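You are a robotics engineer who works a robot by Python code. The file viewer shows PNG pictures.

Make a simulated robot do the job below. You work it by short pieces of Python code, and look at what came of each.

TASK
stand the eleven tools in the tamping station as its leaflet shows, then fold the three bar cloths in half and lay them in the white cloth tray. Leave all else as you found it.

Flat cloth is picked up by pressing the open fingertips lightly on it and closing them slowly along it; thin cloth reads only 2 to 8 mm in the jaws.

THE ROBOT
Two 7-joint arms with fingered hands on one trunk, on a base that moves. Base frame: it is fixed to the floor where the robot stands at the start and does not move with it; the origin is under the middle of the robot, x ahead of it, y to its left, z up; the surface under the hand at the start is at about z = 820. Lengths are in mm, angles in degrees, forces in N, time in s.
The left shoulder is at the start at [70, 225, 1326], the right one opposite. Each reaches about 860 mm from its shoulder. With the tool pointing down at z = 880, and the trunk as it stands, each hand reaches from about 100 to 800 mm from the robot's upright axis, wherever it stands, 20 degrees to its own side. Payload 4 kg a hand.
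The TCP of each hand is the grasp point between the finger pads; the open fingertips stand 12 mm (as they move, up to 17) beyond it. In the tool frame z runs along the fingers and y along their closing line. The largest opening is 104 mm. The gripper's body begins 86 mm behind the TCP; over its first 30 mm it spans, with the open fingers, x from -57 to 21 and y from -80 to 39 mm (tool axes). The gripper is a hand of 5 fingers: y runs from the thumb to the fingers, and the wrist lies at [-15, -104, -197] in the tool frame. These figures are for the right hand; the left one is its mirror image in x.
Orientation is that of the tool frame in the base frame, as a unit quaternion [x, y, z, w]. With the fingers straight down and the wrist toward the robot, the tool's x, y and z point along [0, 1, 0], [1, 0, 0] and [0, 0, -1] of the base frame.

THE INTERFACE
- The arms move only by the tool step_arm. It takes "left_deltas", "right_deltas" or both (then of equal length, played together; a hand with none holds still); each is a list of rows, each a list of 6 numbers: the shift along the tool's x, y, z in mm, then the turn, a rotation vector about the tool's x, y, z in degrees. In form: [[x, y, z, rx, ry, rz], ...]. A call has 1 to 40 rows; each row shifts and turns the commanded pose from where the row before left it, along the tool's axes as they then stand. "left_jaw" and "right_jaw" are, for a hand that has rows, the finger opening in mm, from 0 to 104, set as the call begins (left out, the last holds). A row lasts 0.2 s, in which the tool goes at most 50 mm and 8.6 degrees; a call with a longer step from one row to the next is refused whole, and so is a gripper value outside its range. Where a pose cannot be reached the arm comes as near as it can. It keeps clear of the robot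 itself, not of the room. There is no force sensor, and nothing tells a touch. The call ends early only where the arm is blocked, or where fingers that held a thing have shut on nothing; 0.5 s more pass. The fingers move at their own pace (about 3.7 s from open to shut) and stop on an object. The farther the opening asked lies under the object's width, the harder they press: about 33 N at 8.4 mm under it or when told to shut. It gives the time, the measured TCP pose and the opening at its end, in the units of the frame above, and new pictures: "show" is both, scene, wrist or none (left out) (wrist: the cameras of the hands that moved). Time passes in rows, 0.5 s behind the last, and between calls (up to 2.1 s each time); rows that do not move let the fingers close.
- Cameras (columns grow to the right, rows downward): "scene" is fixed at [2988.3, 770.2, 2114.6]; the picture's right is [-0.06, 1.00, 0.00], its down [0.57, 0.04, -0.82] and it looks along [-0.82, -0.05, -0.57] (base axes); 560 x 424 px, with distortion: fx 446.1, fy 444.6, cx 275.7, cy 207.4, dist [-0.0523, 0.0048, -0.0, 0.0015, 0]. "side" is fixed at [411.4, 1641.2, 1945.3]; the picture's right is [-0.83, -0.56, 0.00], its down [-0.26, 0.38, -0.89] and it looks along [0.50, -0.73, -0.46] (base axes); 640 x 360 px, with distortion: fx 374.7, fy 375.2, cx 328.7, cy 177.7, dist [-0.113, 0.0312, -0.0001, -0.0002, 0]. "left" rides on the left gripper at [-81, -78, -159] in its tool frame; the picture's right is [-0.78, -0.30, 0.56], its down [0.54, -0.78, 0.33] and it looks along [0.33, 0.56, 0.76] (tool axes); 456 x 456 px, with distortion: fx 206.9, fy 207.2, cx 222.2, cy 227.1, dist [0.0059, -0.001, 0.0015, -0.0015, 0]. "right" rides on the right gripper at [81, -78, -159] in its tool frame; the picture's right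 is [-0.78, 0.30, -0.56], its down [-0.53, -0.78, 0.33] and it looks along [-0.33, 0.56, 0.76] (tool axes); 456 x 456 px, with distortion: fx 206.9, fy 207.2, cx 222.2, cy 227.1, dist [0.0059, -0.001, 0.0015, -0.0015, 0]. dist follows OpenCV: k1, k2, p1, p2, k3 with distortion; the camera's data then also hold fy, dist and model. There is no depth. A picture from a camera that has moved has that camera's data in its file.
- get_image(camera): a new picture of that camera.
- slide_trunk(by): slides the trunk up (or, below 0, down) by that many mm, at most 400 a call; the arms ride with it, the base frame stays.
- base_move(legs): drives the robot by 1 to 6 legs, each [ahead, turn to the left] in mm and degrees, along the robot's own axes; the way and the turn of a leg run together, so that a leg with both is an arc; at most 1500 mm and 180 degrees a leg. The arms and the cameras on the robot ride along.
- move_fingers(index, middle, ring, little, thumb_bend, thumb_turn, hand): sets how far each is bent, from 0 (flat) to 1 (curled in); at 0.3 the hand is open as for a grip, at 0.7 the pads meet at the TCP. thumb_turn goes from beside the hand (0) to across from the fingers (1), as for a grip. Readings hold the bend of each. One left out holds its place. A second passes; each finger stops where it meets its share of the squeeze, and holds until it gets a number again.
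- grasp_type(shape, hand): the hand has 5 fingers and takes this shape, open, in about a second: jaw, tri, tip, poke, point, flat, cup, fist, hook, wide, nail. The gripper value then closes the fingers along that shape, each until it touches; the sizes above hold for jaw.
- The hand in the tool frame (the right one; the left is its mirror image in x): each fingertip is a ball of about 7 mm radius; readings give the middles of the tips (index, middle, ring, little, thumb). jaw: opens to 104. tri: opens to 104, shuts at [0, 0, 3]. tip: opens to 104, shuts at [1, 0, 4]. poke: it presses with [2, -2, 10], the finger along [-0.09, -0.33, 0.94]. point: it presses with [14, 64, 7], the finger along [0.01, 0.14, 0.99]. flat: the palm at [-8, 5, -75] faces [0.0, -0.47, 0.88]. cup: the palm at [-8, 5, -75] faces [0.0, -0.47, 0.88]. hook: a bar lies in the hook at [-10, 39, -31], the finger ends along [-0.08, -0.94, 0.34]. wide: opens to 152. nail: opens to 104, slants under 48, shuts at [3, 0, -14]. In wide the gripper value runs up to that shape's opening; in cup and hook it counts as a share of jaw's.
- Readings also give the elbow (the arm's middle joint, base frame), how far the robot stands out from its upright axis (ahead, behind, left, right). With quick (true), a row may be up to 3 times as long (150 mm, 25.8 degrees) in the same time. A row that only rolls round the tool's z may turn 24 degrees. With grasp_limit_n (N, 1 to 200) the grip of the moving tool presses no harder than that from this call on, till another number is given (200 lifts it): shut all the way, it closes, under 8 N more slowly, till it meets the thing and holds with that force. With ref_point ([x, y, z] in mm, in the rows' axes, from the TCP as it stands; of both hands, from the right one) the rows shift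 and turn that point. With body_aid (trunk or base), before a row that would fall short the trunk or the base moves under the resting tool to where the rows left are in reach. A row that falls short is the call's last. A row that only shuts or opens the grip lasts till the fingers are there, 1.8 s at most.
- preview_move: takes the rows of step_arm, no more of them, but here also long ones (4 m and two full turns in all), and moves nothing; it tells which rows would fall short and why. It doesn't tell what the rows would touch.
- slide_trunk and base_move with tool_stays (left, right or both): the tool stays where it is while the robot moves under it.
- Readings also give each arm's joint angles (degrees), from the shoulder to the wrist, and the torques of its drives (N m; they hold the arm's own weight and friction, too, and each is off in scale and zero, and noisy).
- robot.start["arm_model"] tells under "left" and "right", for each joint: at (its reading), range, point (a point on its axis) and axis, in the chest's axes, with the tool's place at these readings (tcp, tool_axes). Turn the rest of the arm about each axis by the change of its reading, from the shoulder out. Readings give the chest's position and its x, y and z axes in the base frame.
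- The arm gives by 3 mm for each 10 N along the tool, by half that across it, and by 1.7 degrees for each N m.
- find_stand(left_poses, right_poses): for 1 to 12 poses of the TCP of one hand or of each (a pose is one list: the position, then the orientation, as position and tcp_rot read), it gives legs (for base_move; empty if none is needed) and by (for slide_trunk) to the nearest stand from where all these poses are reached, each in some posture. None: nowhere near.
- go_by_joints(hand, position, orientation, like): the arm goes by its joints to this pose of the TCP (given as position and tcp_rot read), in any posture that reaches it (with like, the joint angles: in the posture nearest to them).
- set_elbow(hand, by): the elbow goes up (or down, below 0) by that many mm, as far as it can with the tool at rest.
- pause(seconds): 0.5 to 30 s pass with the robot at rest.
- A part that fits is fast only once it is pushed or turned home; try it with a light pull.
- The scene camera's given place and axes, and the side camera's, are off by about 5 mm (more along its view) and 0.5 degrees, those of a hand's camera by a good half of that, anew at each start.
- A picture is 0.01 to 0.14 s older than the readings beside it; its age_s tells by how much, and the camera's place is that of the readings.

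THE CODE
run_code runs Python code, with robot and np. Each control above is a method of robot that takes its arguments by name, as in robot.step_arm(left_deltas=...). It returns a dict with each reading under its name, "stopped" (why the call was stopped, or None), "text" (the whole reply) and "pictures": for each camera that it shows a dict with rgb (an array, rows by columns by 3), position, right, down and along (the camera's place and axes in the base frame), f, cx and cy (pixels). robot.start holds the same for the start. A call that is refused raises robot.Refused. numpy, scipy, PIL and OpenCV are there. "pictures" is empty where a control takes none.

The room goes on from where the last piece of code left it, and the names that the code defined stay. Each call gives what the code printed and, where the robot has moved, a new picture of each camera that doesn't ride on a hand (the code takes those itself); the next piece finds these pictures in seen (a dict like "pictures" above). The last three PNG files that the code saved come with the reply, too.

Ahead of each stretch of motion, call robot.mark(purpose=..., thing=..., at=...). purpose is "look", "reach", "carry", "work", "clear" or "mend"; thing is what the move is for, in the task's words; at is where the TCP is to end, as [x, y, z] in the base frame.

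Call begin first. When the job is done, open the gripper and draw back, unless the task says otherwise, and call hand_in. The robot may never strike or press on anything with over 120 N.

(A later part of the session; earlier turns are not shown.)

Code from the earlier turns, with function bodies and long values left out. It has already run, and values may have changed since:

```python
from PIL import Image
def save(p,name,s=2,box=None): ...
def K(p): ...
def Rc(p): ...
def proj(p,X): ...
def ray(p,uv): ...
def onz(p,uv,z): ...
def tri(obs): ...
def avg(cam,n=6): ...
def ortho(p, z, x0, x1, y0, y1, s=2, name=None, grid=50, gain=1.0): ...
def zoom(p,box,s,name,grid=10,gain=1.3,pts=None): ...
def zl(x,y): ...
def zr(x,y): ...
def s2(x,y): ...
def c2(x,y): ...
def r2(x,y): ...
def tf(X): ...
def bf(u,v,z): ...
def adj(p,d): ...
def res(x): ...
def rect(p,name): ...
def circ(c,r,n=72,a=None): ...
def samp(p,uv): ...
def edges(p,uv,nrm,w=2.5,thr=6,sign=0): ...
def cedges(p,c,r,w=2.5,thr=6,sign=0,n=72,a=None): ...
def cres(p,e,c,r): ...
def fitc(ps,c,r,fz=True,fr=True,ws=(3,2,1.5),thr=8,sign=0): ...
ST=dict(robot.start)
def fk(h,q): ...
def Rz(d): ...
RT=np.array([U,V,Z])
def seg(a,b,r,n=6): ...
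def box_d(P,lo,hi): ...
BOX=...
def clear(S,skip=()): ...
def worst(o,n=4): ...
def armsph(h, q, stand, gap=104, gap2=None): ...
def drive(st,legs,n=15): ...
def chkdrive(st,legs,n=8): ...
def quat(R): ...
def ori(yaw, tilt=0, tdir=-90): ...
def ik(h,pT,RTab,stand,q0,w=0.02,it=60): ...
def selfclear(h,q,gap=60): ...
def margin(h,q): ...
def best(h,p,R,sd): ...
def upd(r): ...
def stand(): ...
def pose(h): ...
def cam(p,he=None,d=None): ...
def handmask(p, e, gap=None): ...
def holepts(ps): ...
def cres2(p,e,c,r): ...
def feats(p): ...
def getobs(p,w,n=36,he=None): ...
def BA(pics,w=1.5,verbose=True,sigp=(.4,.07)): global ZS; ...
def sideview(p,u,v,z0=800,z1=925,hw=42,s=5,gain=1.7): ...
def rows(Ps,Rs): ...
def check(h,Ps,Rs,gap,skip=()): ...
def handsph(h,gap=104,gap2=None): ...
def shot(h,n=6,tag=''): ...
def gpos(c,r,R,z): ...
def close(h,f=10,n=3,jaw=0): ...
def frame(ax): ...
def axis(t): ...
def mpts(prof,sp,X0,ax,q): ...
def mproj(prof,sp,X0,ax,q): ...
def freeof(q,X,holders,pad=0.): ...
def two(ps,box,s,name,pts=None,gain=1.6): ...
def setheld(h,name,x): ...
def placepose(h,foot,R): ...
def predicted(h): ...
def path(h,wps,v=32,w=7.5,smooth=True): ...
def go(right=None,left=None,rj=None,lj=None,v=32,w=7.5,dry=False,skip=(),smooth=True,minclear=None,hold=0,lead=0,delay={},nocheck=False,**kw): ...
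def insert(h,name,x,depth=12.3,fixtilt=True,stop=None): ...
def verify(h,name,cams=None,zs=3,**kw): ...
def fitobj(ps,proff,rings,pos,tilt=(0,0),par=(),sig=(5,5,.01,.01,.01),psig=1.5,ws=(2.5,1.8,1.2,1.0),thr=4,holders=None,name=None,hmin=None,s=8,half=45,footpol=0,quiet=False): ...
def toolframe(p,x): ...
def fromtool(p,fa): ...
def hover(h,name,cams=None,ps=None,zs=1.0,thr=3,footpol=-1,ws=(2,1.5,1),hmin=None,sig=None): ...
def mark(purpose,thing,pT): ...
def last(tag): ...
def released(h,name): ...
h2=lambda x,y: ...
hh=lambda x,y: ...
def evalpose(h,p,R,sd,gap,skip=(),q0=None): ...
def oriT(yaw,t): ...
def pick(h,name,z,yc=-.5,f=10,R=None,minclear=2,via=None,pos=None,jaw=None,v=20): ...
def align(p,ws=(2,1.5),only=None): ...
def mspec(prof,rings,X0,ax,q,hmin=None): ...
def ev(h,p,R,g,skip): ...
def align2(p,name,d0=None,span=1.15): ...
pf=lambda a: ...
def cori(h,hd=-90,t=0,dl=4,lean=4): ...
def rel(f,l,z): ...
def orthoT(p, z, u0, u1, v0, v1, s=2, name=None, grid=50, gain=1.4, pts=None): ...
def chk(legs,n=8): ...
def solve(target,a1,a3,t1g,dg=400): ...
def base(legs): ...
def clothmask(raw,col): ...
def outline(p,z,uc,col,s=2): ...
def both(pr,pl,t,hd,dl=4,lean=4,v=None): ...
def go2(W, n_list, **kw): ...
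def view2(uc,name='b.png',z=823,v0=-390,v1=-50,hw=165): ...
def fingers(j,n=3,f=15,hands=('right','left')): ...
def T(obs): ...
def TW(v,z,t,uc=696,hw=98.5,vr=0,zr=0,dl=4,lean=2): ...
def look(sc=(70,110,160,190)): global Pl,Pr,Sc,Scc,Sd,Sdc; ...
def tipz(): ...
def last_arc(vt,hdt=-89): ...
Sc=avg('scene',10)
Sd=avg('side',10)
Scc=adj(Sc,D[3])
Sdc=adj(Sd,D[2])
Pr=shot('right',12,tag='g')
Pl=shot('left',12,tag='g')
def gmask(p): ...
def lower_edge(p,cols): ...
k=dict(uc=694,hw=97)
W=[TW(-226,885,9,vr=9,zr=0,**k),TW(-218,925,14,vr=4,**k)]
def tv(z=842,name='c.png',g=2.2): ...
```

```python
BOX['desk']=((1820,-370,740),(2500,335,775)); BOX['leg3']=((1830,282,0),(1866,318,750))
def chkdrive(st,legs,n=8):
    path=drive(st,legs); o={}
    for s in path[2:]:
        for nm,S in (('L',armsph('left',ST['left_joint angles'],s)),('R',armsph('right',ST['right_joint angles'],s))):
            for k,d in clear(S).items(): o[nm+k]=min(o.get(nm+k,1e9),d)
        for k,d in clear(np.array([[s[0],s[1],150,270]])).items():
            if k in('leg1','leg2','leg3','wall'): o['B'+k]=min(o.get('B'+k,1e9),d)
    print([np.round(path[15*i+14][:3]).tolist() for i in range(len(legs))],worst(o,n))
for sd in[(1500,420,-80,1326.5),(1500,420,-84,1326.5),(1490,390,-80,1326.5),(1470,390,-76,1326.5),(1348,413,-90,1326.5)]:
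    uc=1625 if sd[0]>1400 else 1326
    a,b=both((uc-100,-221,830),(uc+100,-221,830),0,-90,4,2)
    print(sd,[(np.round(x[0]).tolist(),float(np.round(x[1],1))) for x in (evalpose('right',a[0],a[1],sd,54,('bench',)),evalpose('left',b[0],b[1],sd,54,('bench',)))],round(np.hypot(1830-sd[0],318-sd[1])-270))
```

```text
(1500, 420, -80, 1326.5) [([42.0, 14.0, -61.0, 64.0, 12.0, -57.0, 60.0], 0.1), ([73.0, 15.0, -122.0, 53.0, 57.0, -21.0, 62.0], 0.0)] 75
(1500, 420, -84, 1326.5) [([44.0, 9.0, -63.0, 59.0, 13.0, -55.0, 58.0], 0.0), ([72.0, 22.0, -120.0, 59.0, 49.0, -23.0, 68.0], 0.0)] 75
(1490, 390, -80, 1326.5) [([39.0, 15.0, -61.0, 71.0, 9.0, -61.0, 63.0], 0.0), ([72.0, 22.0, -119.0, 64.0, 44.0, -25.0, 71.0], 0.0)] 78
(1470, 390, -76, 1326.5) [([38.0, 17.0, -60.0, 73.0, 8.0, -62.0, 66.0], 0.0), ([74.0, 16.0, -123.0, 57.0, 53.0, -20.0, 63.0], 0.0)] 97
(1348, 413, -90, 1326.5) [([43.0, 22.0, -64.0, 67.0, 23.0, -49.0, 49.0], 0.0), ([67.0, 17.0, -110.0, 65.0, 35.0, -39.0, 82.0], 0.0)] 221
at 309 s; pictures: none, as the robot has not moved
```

```python
hd=stand()[2]
mark('clear','green bar cloth',rel(480,-100,980))
W=[TW(-175,968,16,uc=700),both(rel(480,-100,980),rel(480,100,980),10,hd,4,2)]
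go2(W,[2,4],rj=54,lj=54,minclear=15)
L=solve((1462,388,-80),-160,225,85,800); print(L); chk(L)
```

```text
right rows 8 margin 20 ikerr 0.1 q [32.0, 37.0, -61.0, 124.0, 5.0, -81.0, 64.0] [('pink', 41, 2), ('trayF', 45, 0), ('purple', 55, 1), ('teal', 62, 4), ('trayN', 66, 0)]
left rows 8 margin 20 ikerr 0.1 q [73.0, 41.0, -107.0, 124.0, 14.0, -75.0, 99.0] [('white', 35, 2), ('tamper', 42, 5), ('trayF', 46, 0), ('orange', 65, 2), ('trayFar', 66, 0)]
right at [617.4 -66.6 980.4] err [-0.9 -0.   0.4] rot err [ 0.22 -0.21 -0.03] gap 53.1 q [32.0, 37.0, -61.0, 124.0, 6.0, -80.0, 65.0] chest z 1327.1
left at [817.5 -56.8 979.3] err [-0.5 -0.  -0.7] rot err [-0.13  0.24 -0.27] gap 52.8 q [73.0, 41.0, -108.0, 124.0, 14.0, -74.0, 99.0] chest z 1327.1
[[-160.0, 87.4], [713.4, 0.0], [225.0, -80.3]]
[[590.0, 518.0, 0.0], [1303.0, 520.0, 0.0], [1462.0, 387.0, -80.0]] [('Bleg2', 54), ('Rtamper', 62), ('Rwhite', 77), ('Rorange', 78), ('Rred', 93), ('Bleg3', 105), ('Bleg1', 106), ('Rteal', 108)]
at 311 s; pictures: scene, side
```

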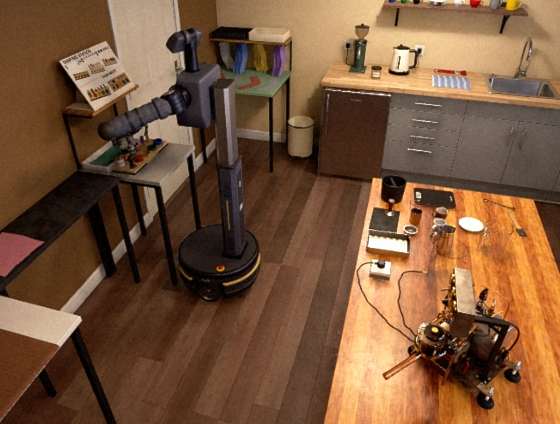

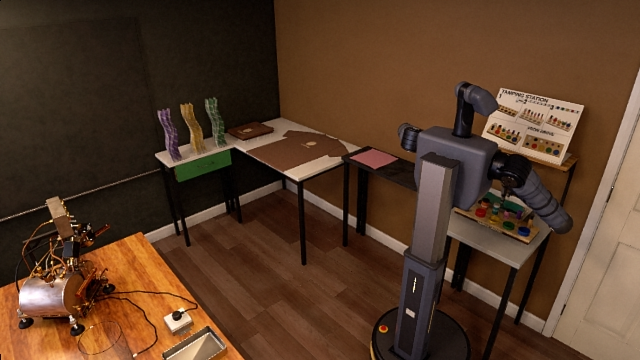

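```python
mark('reach','pink bar cloth',[1465,-100,980])
base(L)
Pr=shot('right',tag='p'); Pl=shot('left',tag='p')
view2(1625,'b.png',823)
print({k:tuple(map(float,v)) for k,v in outline(cam(Pr),823,1625,'pink').items()}); print({k:tuple(map(float,v)) for k,v in outline(cam(Pl),823,1625,'pink').items()})
```

```text
stand [1448.2  436.2  -75.3 1327.1] {}
{'u-115': (-341.0, -89.0), 'u-100': (-341.0, -90.5), 'u+0': (-352.0, -96.5), 'u+100': (-345.5, -97.0), 'u+115': (-346.5, -94.5), 'v-330': (1502.0, 1750.0), 'v-222': (1498.0, 1751.0), 'v-115': (1508.0, 1754.5)}
{'u-115': (-341.0, -88.5), 'u-100': (-340.5, -90.0), 'u+0': (-352.0, -95.5), 'u+100': (-346.0, -95.5), 'u+115': (-346.5, -93.5), 'v-330': (1501.5, 1750.0), 'v-222': (1498.0, 1751.0), 'v-115': (1508.0, 1754.5)}
at 322 s; pictures: scene, side, b.png
```

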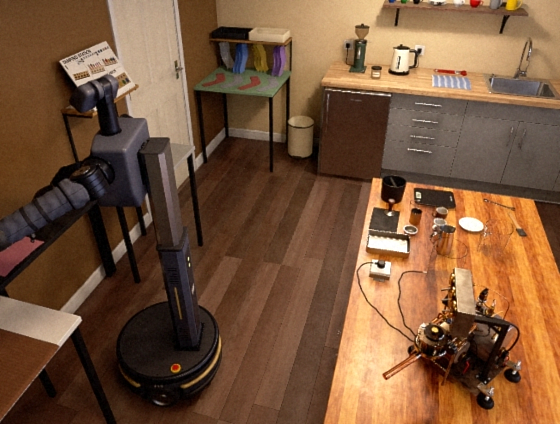

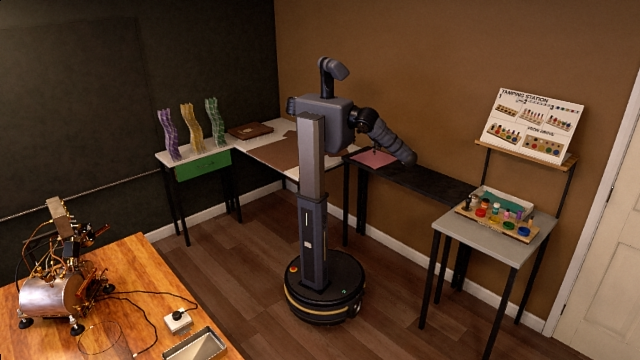

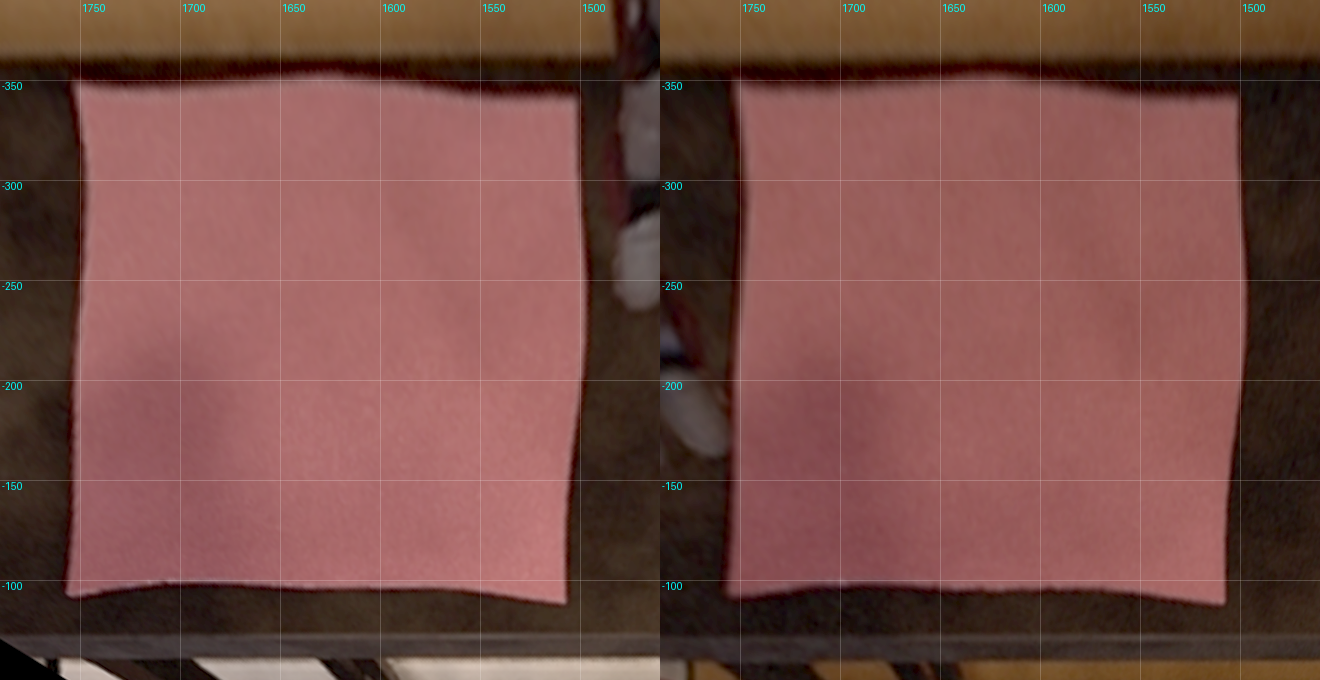

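```python
pr=np.array([1527,-215.7,0]); pl=np.array([1724.5,-220.8,0]); hd=-90
Rr=cori('right',hd,-0.6,4,2); Rl=cori('left',hd,0.6,4,2)
W=[both(pr+[-10,30,895],pl+[-8,35,895],3,-87,4,2),((pr+[0,0,850],Rr),(pl+[0,0,850],Rl)),((pr+[0,0,836],Rr),(pl+[0,0,836],Rl)),((pr+[0,0,827.8],Rr),(pl+[0,0,827.8],Rl))]
go2(W,[4,2,2,2],skip=('bench',),dry=True)
```

```text
right rows 12 margin 20 ikerr 0.0 q [43.0, 11.0, -59.0, 58.0, 11.0, -57.0, 62.0] [('wall', 92, 11), ('desk', 278, 12), ('table', 304, 0), ('shelf', 308, 0), ('tamper', 311, 0)]
left rows 12 margin 15 ikerr 0.1 q [67.0, 8.0, -114.0, 33.0, 90.0, -19.0, 17.0] [('wall', 87, 11), ('desk', 94, 12), ('leg3', 367, 0), ('shelf', 712, 0), ('brk2', 720, 0)]
at 322 s; pictures: scene, side
```

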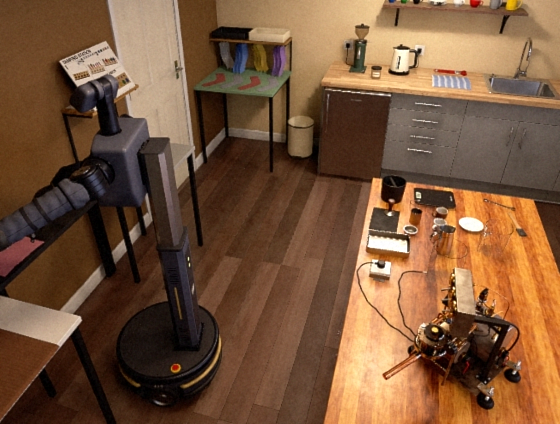

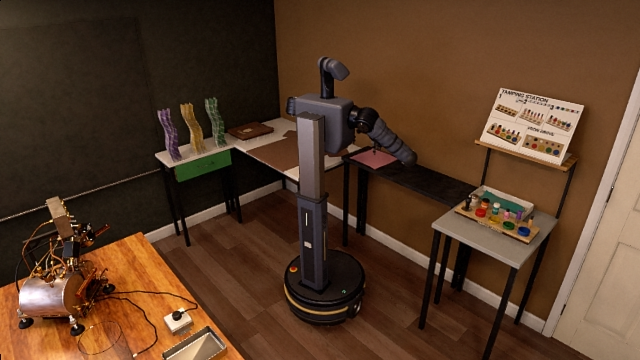

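```python
L=[[60,-4]]; chk(L)
base(L)
mark('reach','pink bar cloth',pr+[0,0,831])
W=[both(pr+[-10,25,895],pl+[-8,30,895],3,-87,4,2),((pr+[0,0,850],Rr),(pl+[0,0,850],Rl)),((pr+[0,0,836],Rr),(pl+[0,0,836],Rl)),((pr+[0,0,827.8],Rr),(pl+[0,0,827.8],Rl))]
go2(W,[4,2,2,2],skip=('bench',),minclear=15)
tipz()
Pr=shot('right',tag='p'); Pl=shot('left',tag='p')
view2(1625,'b.png',823)
```

```text
[[1461.0, 378.0, -79.0]] [('Bleg3', 103), ('Rbench', 140), ('Lbench', 148), ('Rwall', 183), ('Lwall', 226), ('Ldesk', 238), ('Rshelf', 278), ('Rbrk2', 293)]
stand [1461.4  375.9  -79.3 1327. ] {}
right rows 12 margin 20 ikerr 0.0 q [38.0, 12.0, -62.0, 71.0, 7.0, -63.0, 66.0] [('wall', 92, 10), ('shelf', 276, 0), ('desk', 278, 12), ('brk2', 291, 0), ('tamper', 292, 0)]
left rows 12 margin 20 ikerr 0.0 q [71.0, 26.0, -116.0, 66.0, 40.0, -24.0, 70.0] [('wall', 87, 11), ('desk', 94, 12), ('leg3', 424, 12), ('shelf', 680, 0), ('brk2', 687, 0)]
right at [1526.8 -214.8  832.2] err [-0.2  0.9  4.4] rot err [-0.79  0.12  0.07] gap 54.1 q [38.0, 12.0, -62.0, 72.0, 6.0, -64.0, 66.0] chest z 1327.3
left at [1723.9 -219.6  832.4] err [-0.6  1.2  4.6] rot err [-0.25  0.12  0.03] gap 53.5 q [70.0, 26.0, -115.0, 66.0, 41.0, -24.0, 68.0] chest z 1327.3
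right [[1536.7, -248.3, 828.7], [1520.1, -248.6, 829.0], [1524.8, -179.9, 829.1]]
left [[1712.5, -253.7, 830.0], [1730.9, -254.3, 828.7], [1727.0, -185.3, 828.7]]
at 327 s; pictures: scene, side, b.png
```

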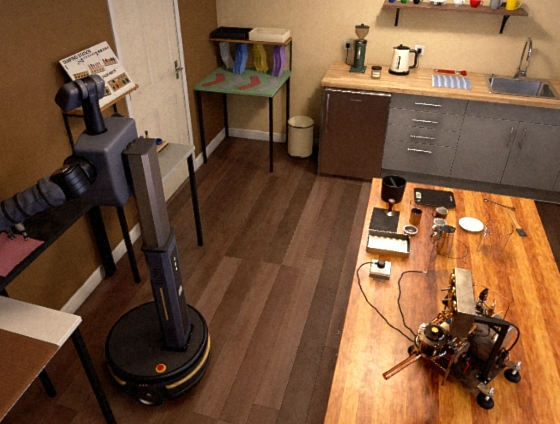

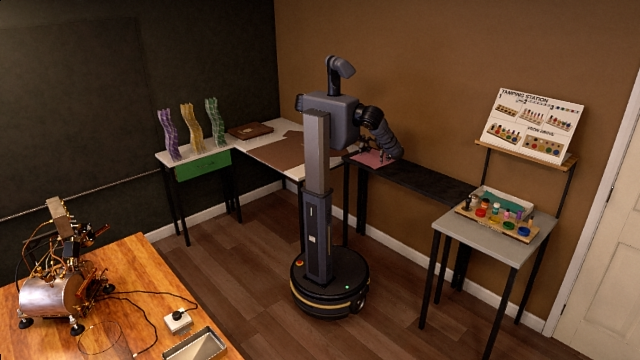

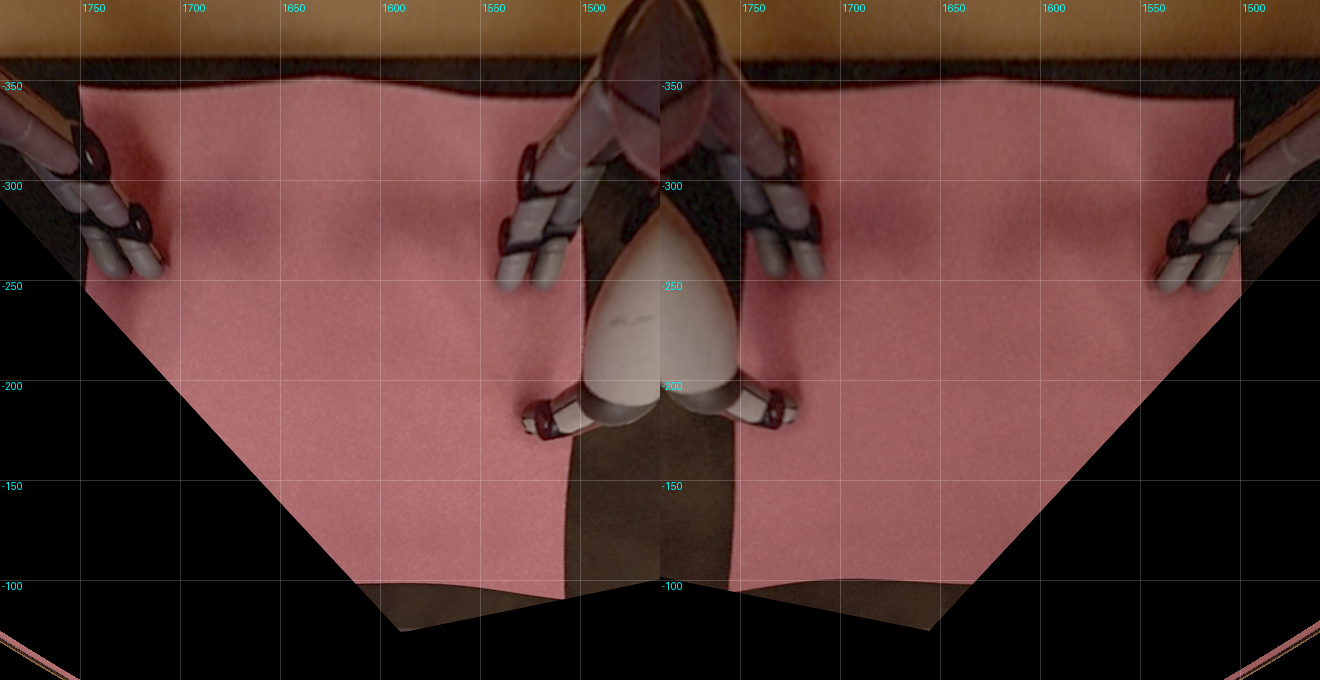

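```python
fingers(0,5,15); tipz()
Pr=shot('right',tag='p'); Pl=shot('left',tag='p')
view2(1625,'b.png',823)
two([Pr,Pl],[(160,200,290,330),(156,200,286,330)],5.5,'a.png',gain=1.6)
```

```text
right gap 10.2 [[8.0, -2.1, 3.2], [-9.6, 11.6, 0.8], [-0.2, -12.9, 1.9]] [1528.4 -213.5  832.7] t 330.8
left gap 4.3 [[-7.9, -5.1, 1.4], [9.3, 7.1, 0.9], [1.5, -7.2, -0.6]] [1724.  -218.5  830.5] t 330.8
right [[1536.3, -210.8, 829.8], [1519.7, -225.8, 831.5], [1527.3, -200.7, 830.8]]
left [[1716.5, -212.8, 829.3], [1732.8, -226.2, 829.4], [1726.1, -211.4, 830.9]]
at 331 s; pictures: scene, side, b.png, a.png
```

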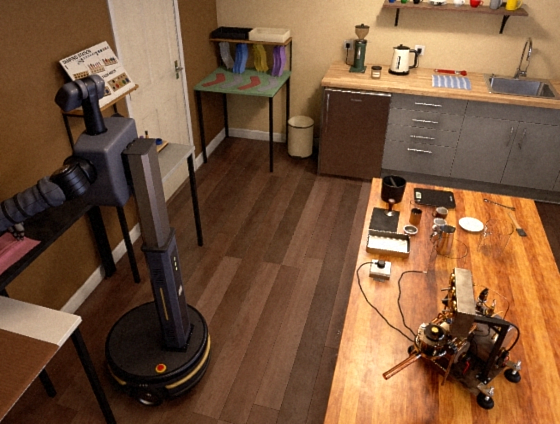

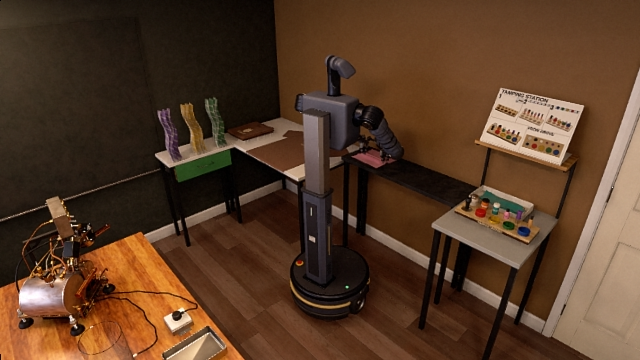

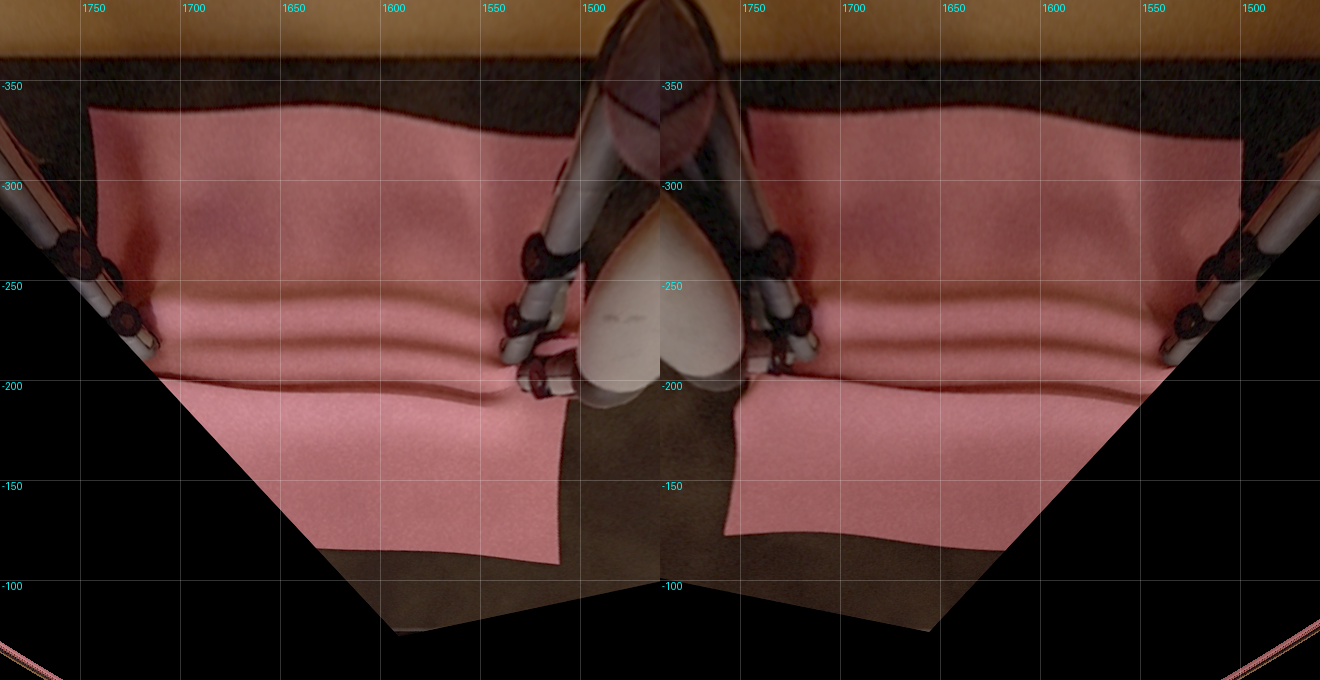

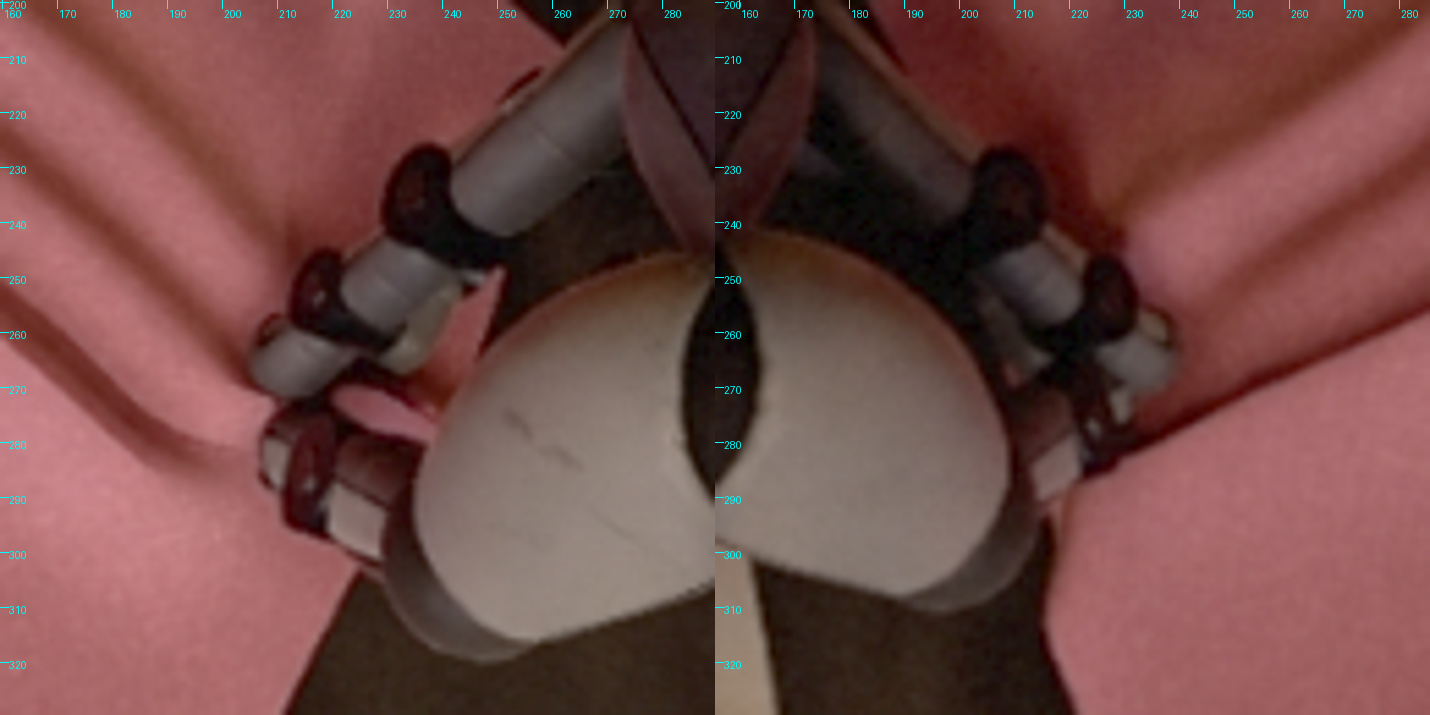

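```python
mark('work','pink bar cloth',[1528,-214,860])
r=go(right=[(np.array([1528,-214,840]),Rr,6),(np.array([1528,-214,860]),Rr,10)],left=[(np.array([1724,-219.5,840]),Rl,6),(np.array([1724,-219.5,860]),Rl,10)],skip=('bench',),grasp_limit_n=15)
tipz(); 
for h in('right','left'): print(np.array(ST[h+'_fingertips'])[[0,1,4]].tolist())
Pr=shot('right',tag='p'); Pl=shot('left',tag='p')
view2(1625,'b.png',823)
two([Pr,Pl],[(160,200,290,330),(156,200,286,330)],5.5,'a.png',gain=1.8)
Sd=avg('side',10); zoom(Sd,(340,135,410,185),12,'c.png',gain=1.6)
```

```text
right rows 7 margin 35 ikerr 0.0 q [40.0, 13.0, -61.0, 76.0, 9.0, -68.0, 65.0] [('wall', 101, 0), ('desk', 279, 0), ('shelf', 364, 7), ('brk2', 374, 7), ('table', 384, 7)]
left rows 6 margin 31 ikerr 0.0 q [74.0, 28.0, -116.0, 71.0, 43.0, -27.0, 67.0] [('desk', 92, 0), ('wall', 98, 0), ('leg3', 422, 0), ('brk2', 764, 6), ('shelf', 764, 6)]
right at [1527.8 -212.4  860.8] err [-0.2  1.6  0.8] rot err [-0.32  0.07  0.08] gap 7.3 q [39.0, 14.0, -61.0, 77.0, 8.0, -69.0, 65.0] chest z 1326.6
left at [1724.  -218.2  861.1] err [-0.   1.3  1.1] rot err [-0.25  0.12  0.03] gap 4.0 q [75.0, 29.0, -116.0, 73.0, 42.0, -27.0, 69.0] chest z 1326.6
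right [[1533.5, -211.1, 857.8], [1519.3, -223.1, 859.0], [1524.8, -200.7, 859.3]]
left [[1716.4, -212.5, 859.9], [1733.1, -224.4, 859.8], [1726.9, -212.9, 862.6]]
[[5.7, -0.9, 3.2], [-9.3, 10.1, 1.5], [-2.2, -11.9, 1.5]]
[[-7.9, -5.1, 1.4], [9.6, 5.6, 1.1], [2.5, -5.4, -1.7]]
at 334 s; pictures: scene, side, b.png, a.png, c.png
```

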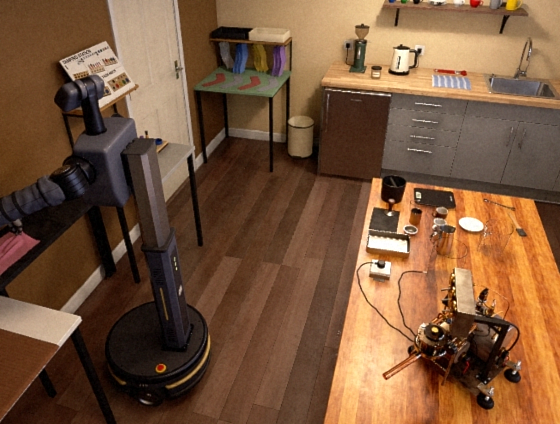

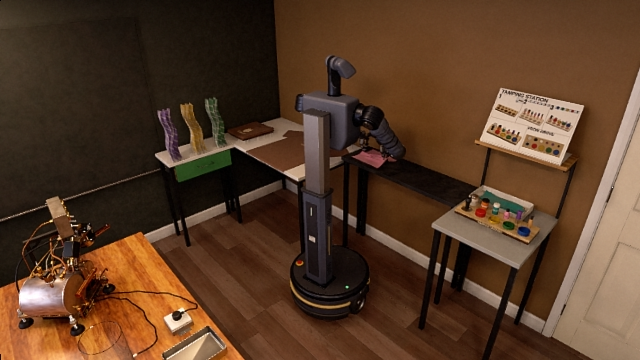

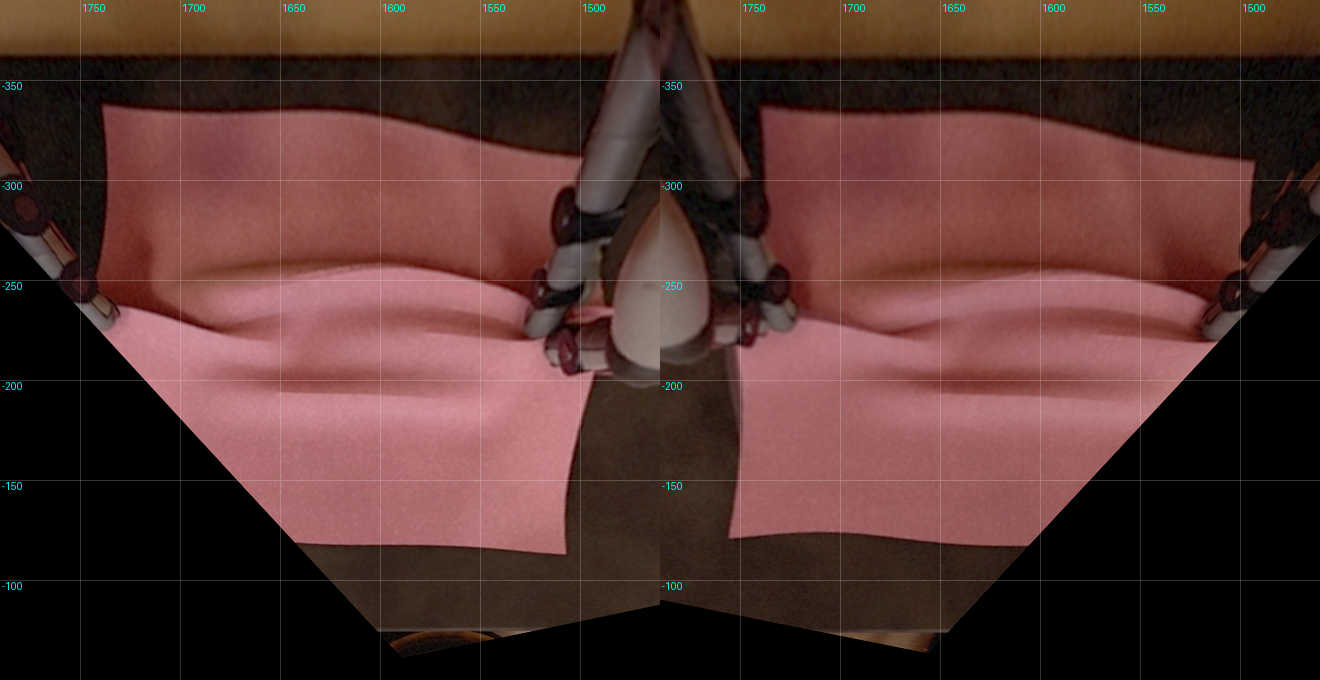

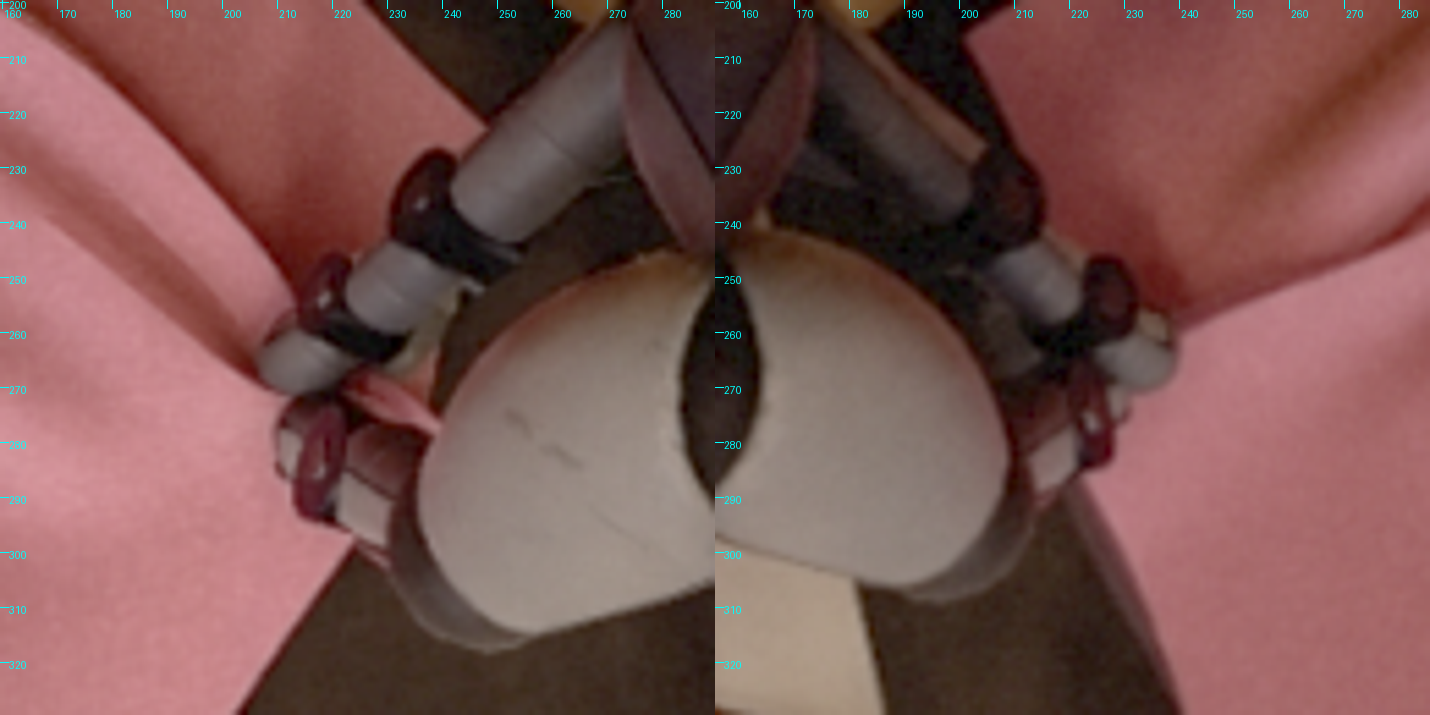

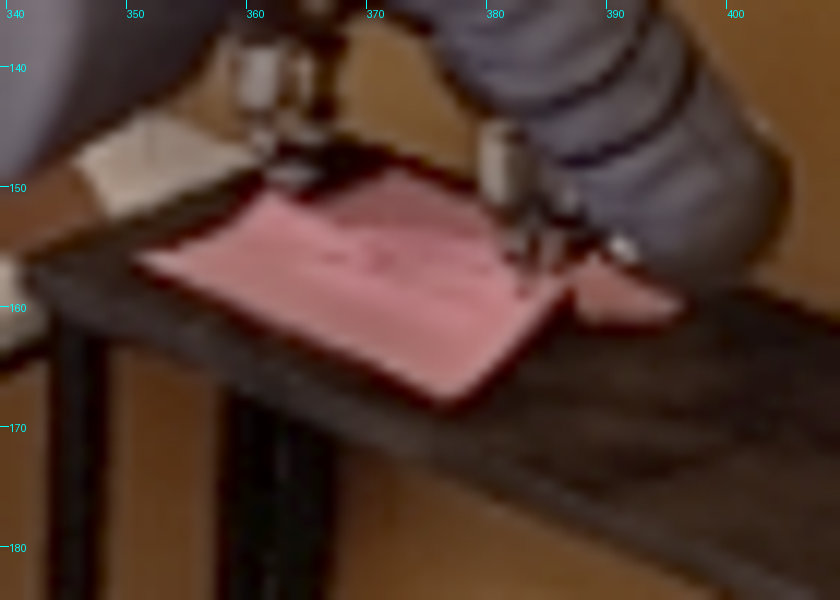

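```python
mark('mend','pink bar cloth',[1527,-213,855])
r=go(right=[(np.array([1527,-214,857]),Rr,1.5)],left=[(np.array([1723,-226,857]),Rl,2.5)],rj=34,lj=38,hold=3,skip=('bench',))
tipz()
Pr=shot('right',tag='p'); Pl=shot('left',tag='p')
view2(1625,'b.png',823)
two([Pr,Pl],[(150,190,290,350),(156,190,296,350)],5,'a.png',gain=1.8)
Sd=avg('side',10); zoom(Sd,(340,135,410,185),12,'c.png',gain=1.6)
```

```text
right rows 5 margin 36 ikerr 0.0 q [39.0, 14.0, -61.0, 76.0, 8.0, -68.0, 65.0] [('wall', 97, 3), ('desk', 285, 0), ('shelf', 364, 0), ('brk2', 374, 0), ('table', 382, 5)]
left rows 5 margin 30 ikerr 0.1 q [75.0, 27.0, -117.0, 69.0, 45.0, -26.0, 68.0] [('wall', 85, 5), ('desk', 111, 5), ('leg3', 444, 0), ('brk2', 763, 5), ('shelf', 764, 5)]
right at [1526.6 -212.3  858. ] err [-0.4  1.7  1. ] rot err [-0.32  0.07  0.08] gap 33.3 q [39.0, 14.0, -61.0, 77.0, 8.0, -68.0, 65.0] chest z 1326.6
left at [1722.9 -224.6  858.4] err [-0.1  1.4  1.4] rot err [-0.25  0.12  0.03] gap 38.0 q [75.0, 28.0, -117.0, 70.0, 44.0, -26.0, 68.0] chest z 1326.6
right [[1537.0, -235.0, 854.6], [1519.4, -237.9, 853.2], [1525.7, -187.2, 855.3]]
left [[1711.5, -249.4, 855.3], [1729.4, -251.5, 855.0], [1724.4, -197.7, 854.9]]
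at 337 s; pictures: scene, side, b.png, a.png, c.png
```

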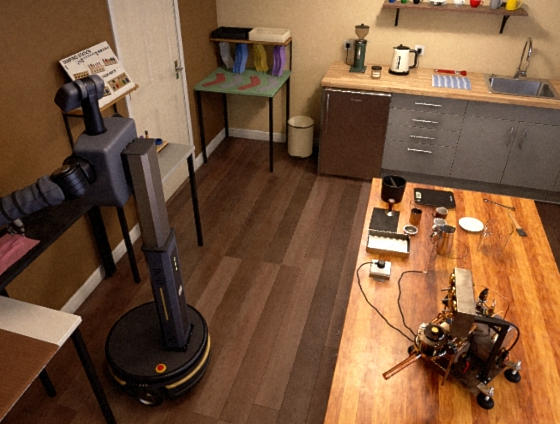

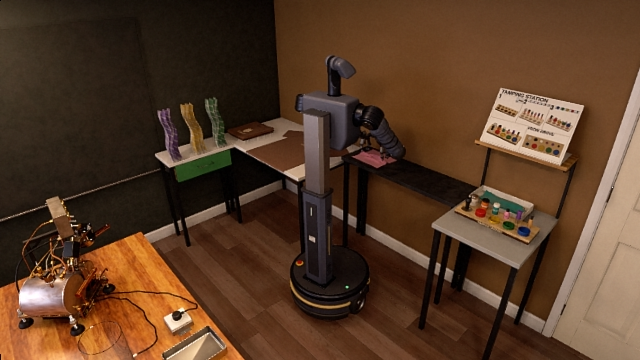

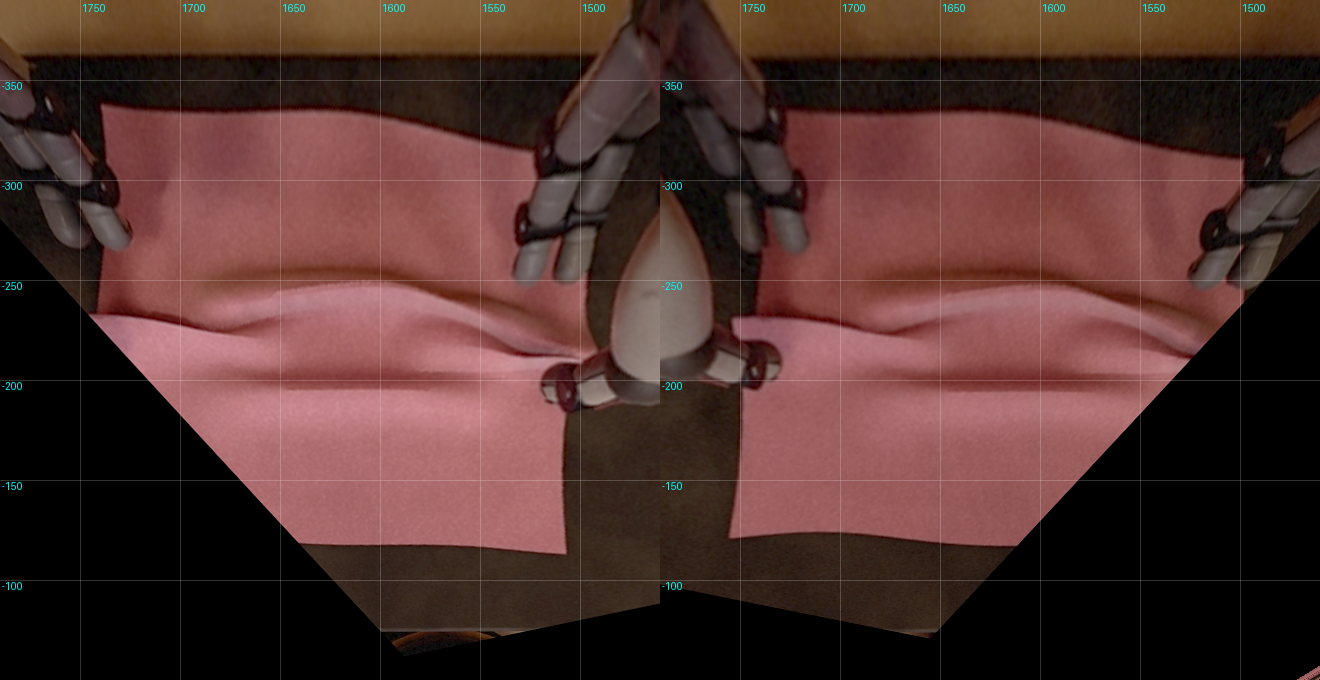

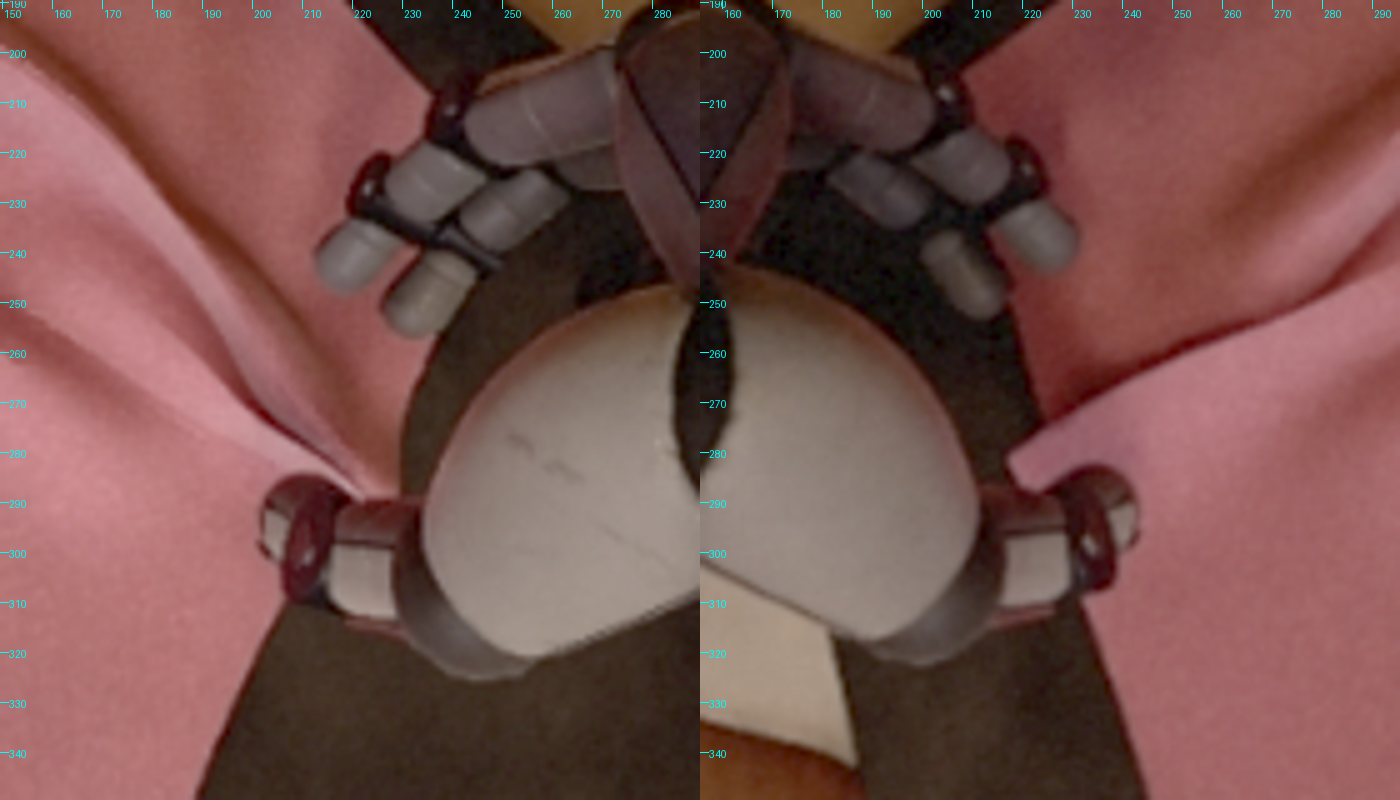

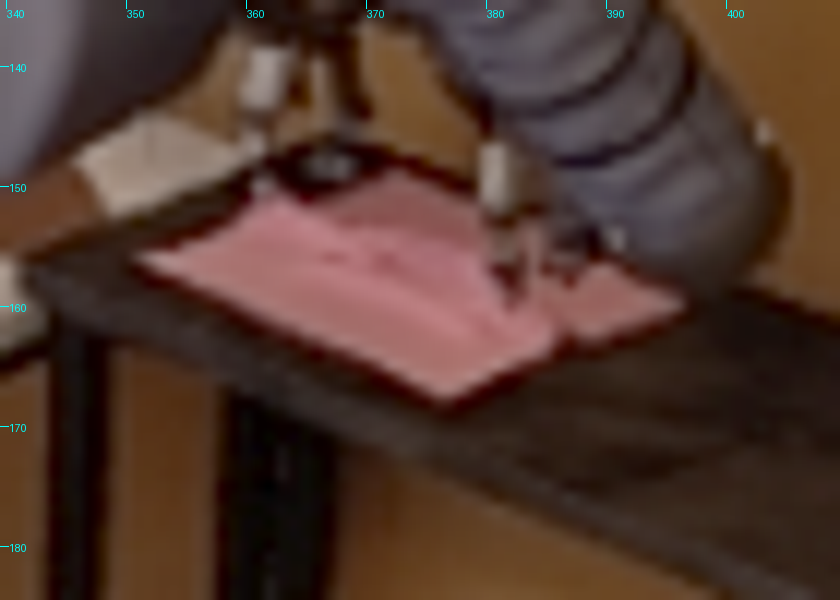

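```python
mark('mend','pink bar cloth',[1525,-210,832])
Rl=cori('left',-90,0,4,2)
r=go(right=[(np.array([1525,-211,840]),Rr,9),(np.array([1525,-211,829.2]),Rr,5.5)],left=[(np.array([1721,-228,840]),Rl,9),(np.array([1721,-228,828.4]),Rl,5.9)],skip=('bench',))
tipz()
Pr=shot('right',tag='p'); Pl=shot('left',tag='p')
view2(1625,'b.png',823)
two([Pr,Pl],[(150,190,290,350),(156,190,296,350)],5,'a.png',gain=1.8)
```

```text
right rows 6 margin 36 ikerr 0.0 q [38.0, 13.0, -62.0, 72.0, 6.0, -64.0, 66.0] [('wall', 97, 0), ('desk', 281, 6), ('shelf', 364, 0), ('brk2', 374, 0), ('table', 380, 3)]
left rows 6 margin 29 ikerr 0.0 q [72.0, 24.0, -118.0, 63.0, 46.0, -23.0, 66.0] [('wall', 83, 5), ('desk', 97, 6), ('leg3', 431, 6), ('brk2', 763, 0), ('shelf', 764, 0)]
right at [1524.5 -209.1  832.7] err [-0.5  1.9  3.5] rot err [-0.55  0.04  0.08] gap 33.7 q [37.0, 13.0, -61.0, 74.0, 6.0, -64.0, 66.0] chest z 1326.7
left at [1720.5 -226.7  832.1] err [-0.5  1.3  3.7] rot err [-0.25 -0.18  0.13] gap 38.3 q [71.0, 24.0, -117.0, 64.0, 44.0, -24.0, 67.0] chest z 1326.7
right [[1535.0, -231.9, 829.4], [1517.4, -234.8, 828.0], [1523.7, -184.1, 829.9]]
left [[1709.8, -251.6, 827.8], [1727.4, -253.6, 830.0], [1722.0, -199.8, 828.9]]
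at 338 s; pictures: scene, side, b.png, a.png
```

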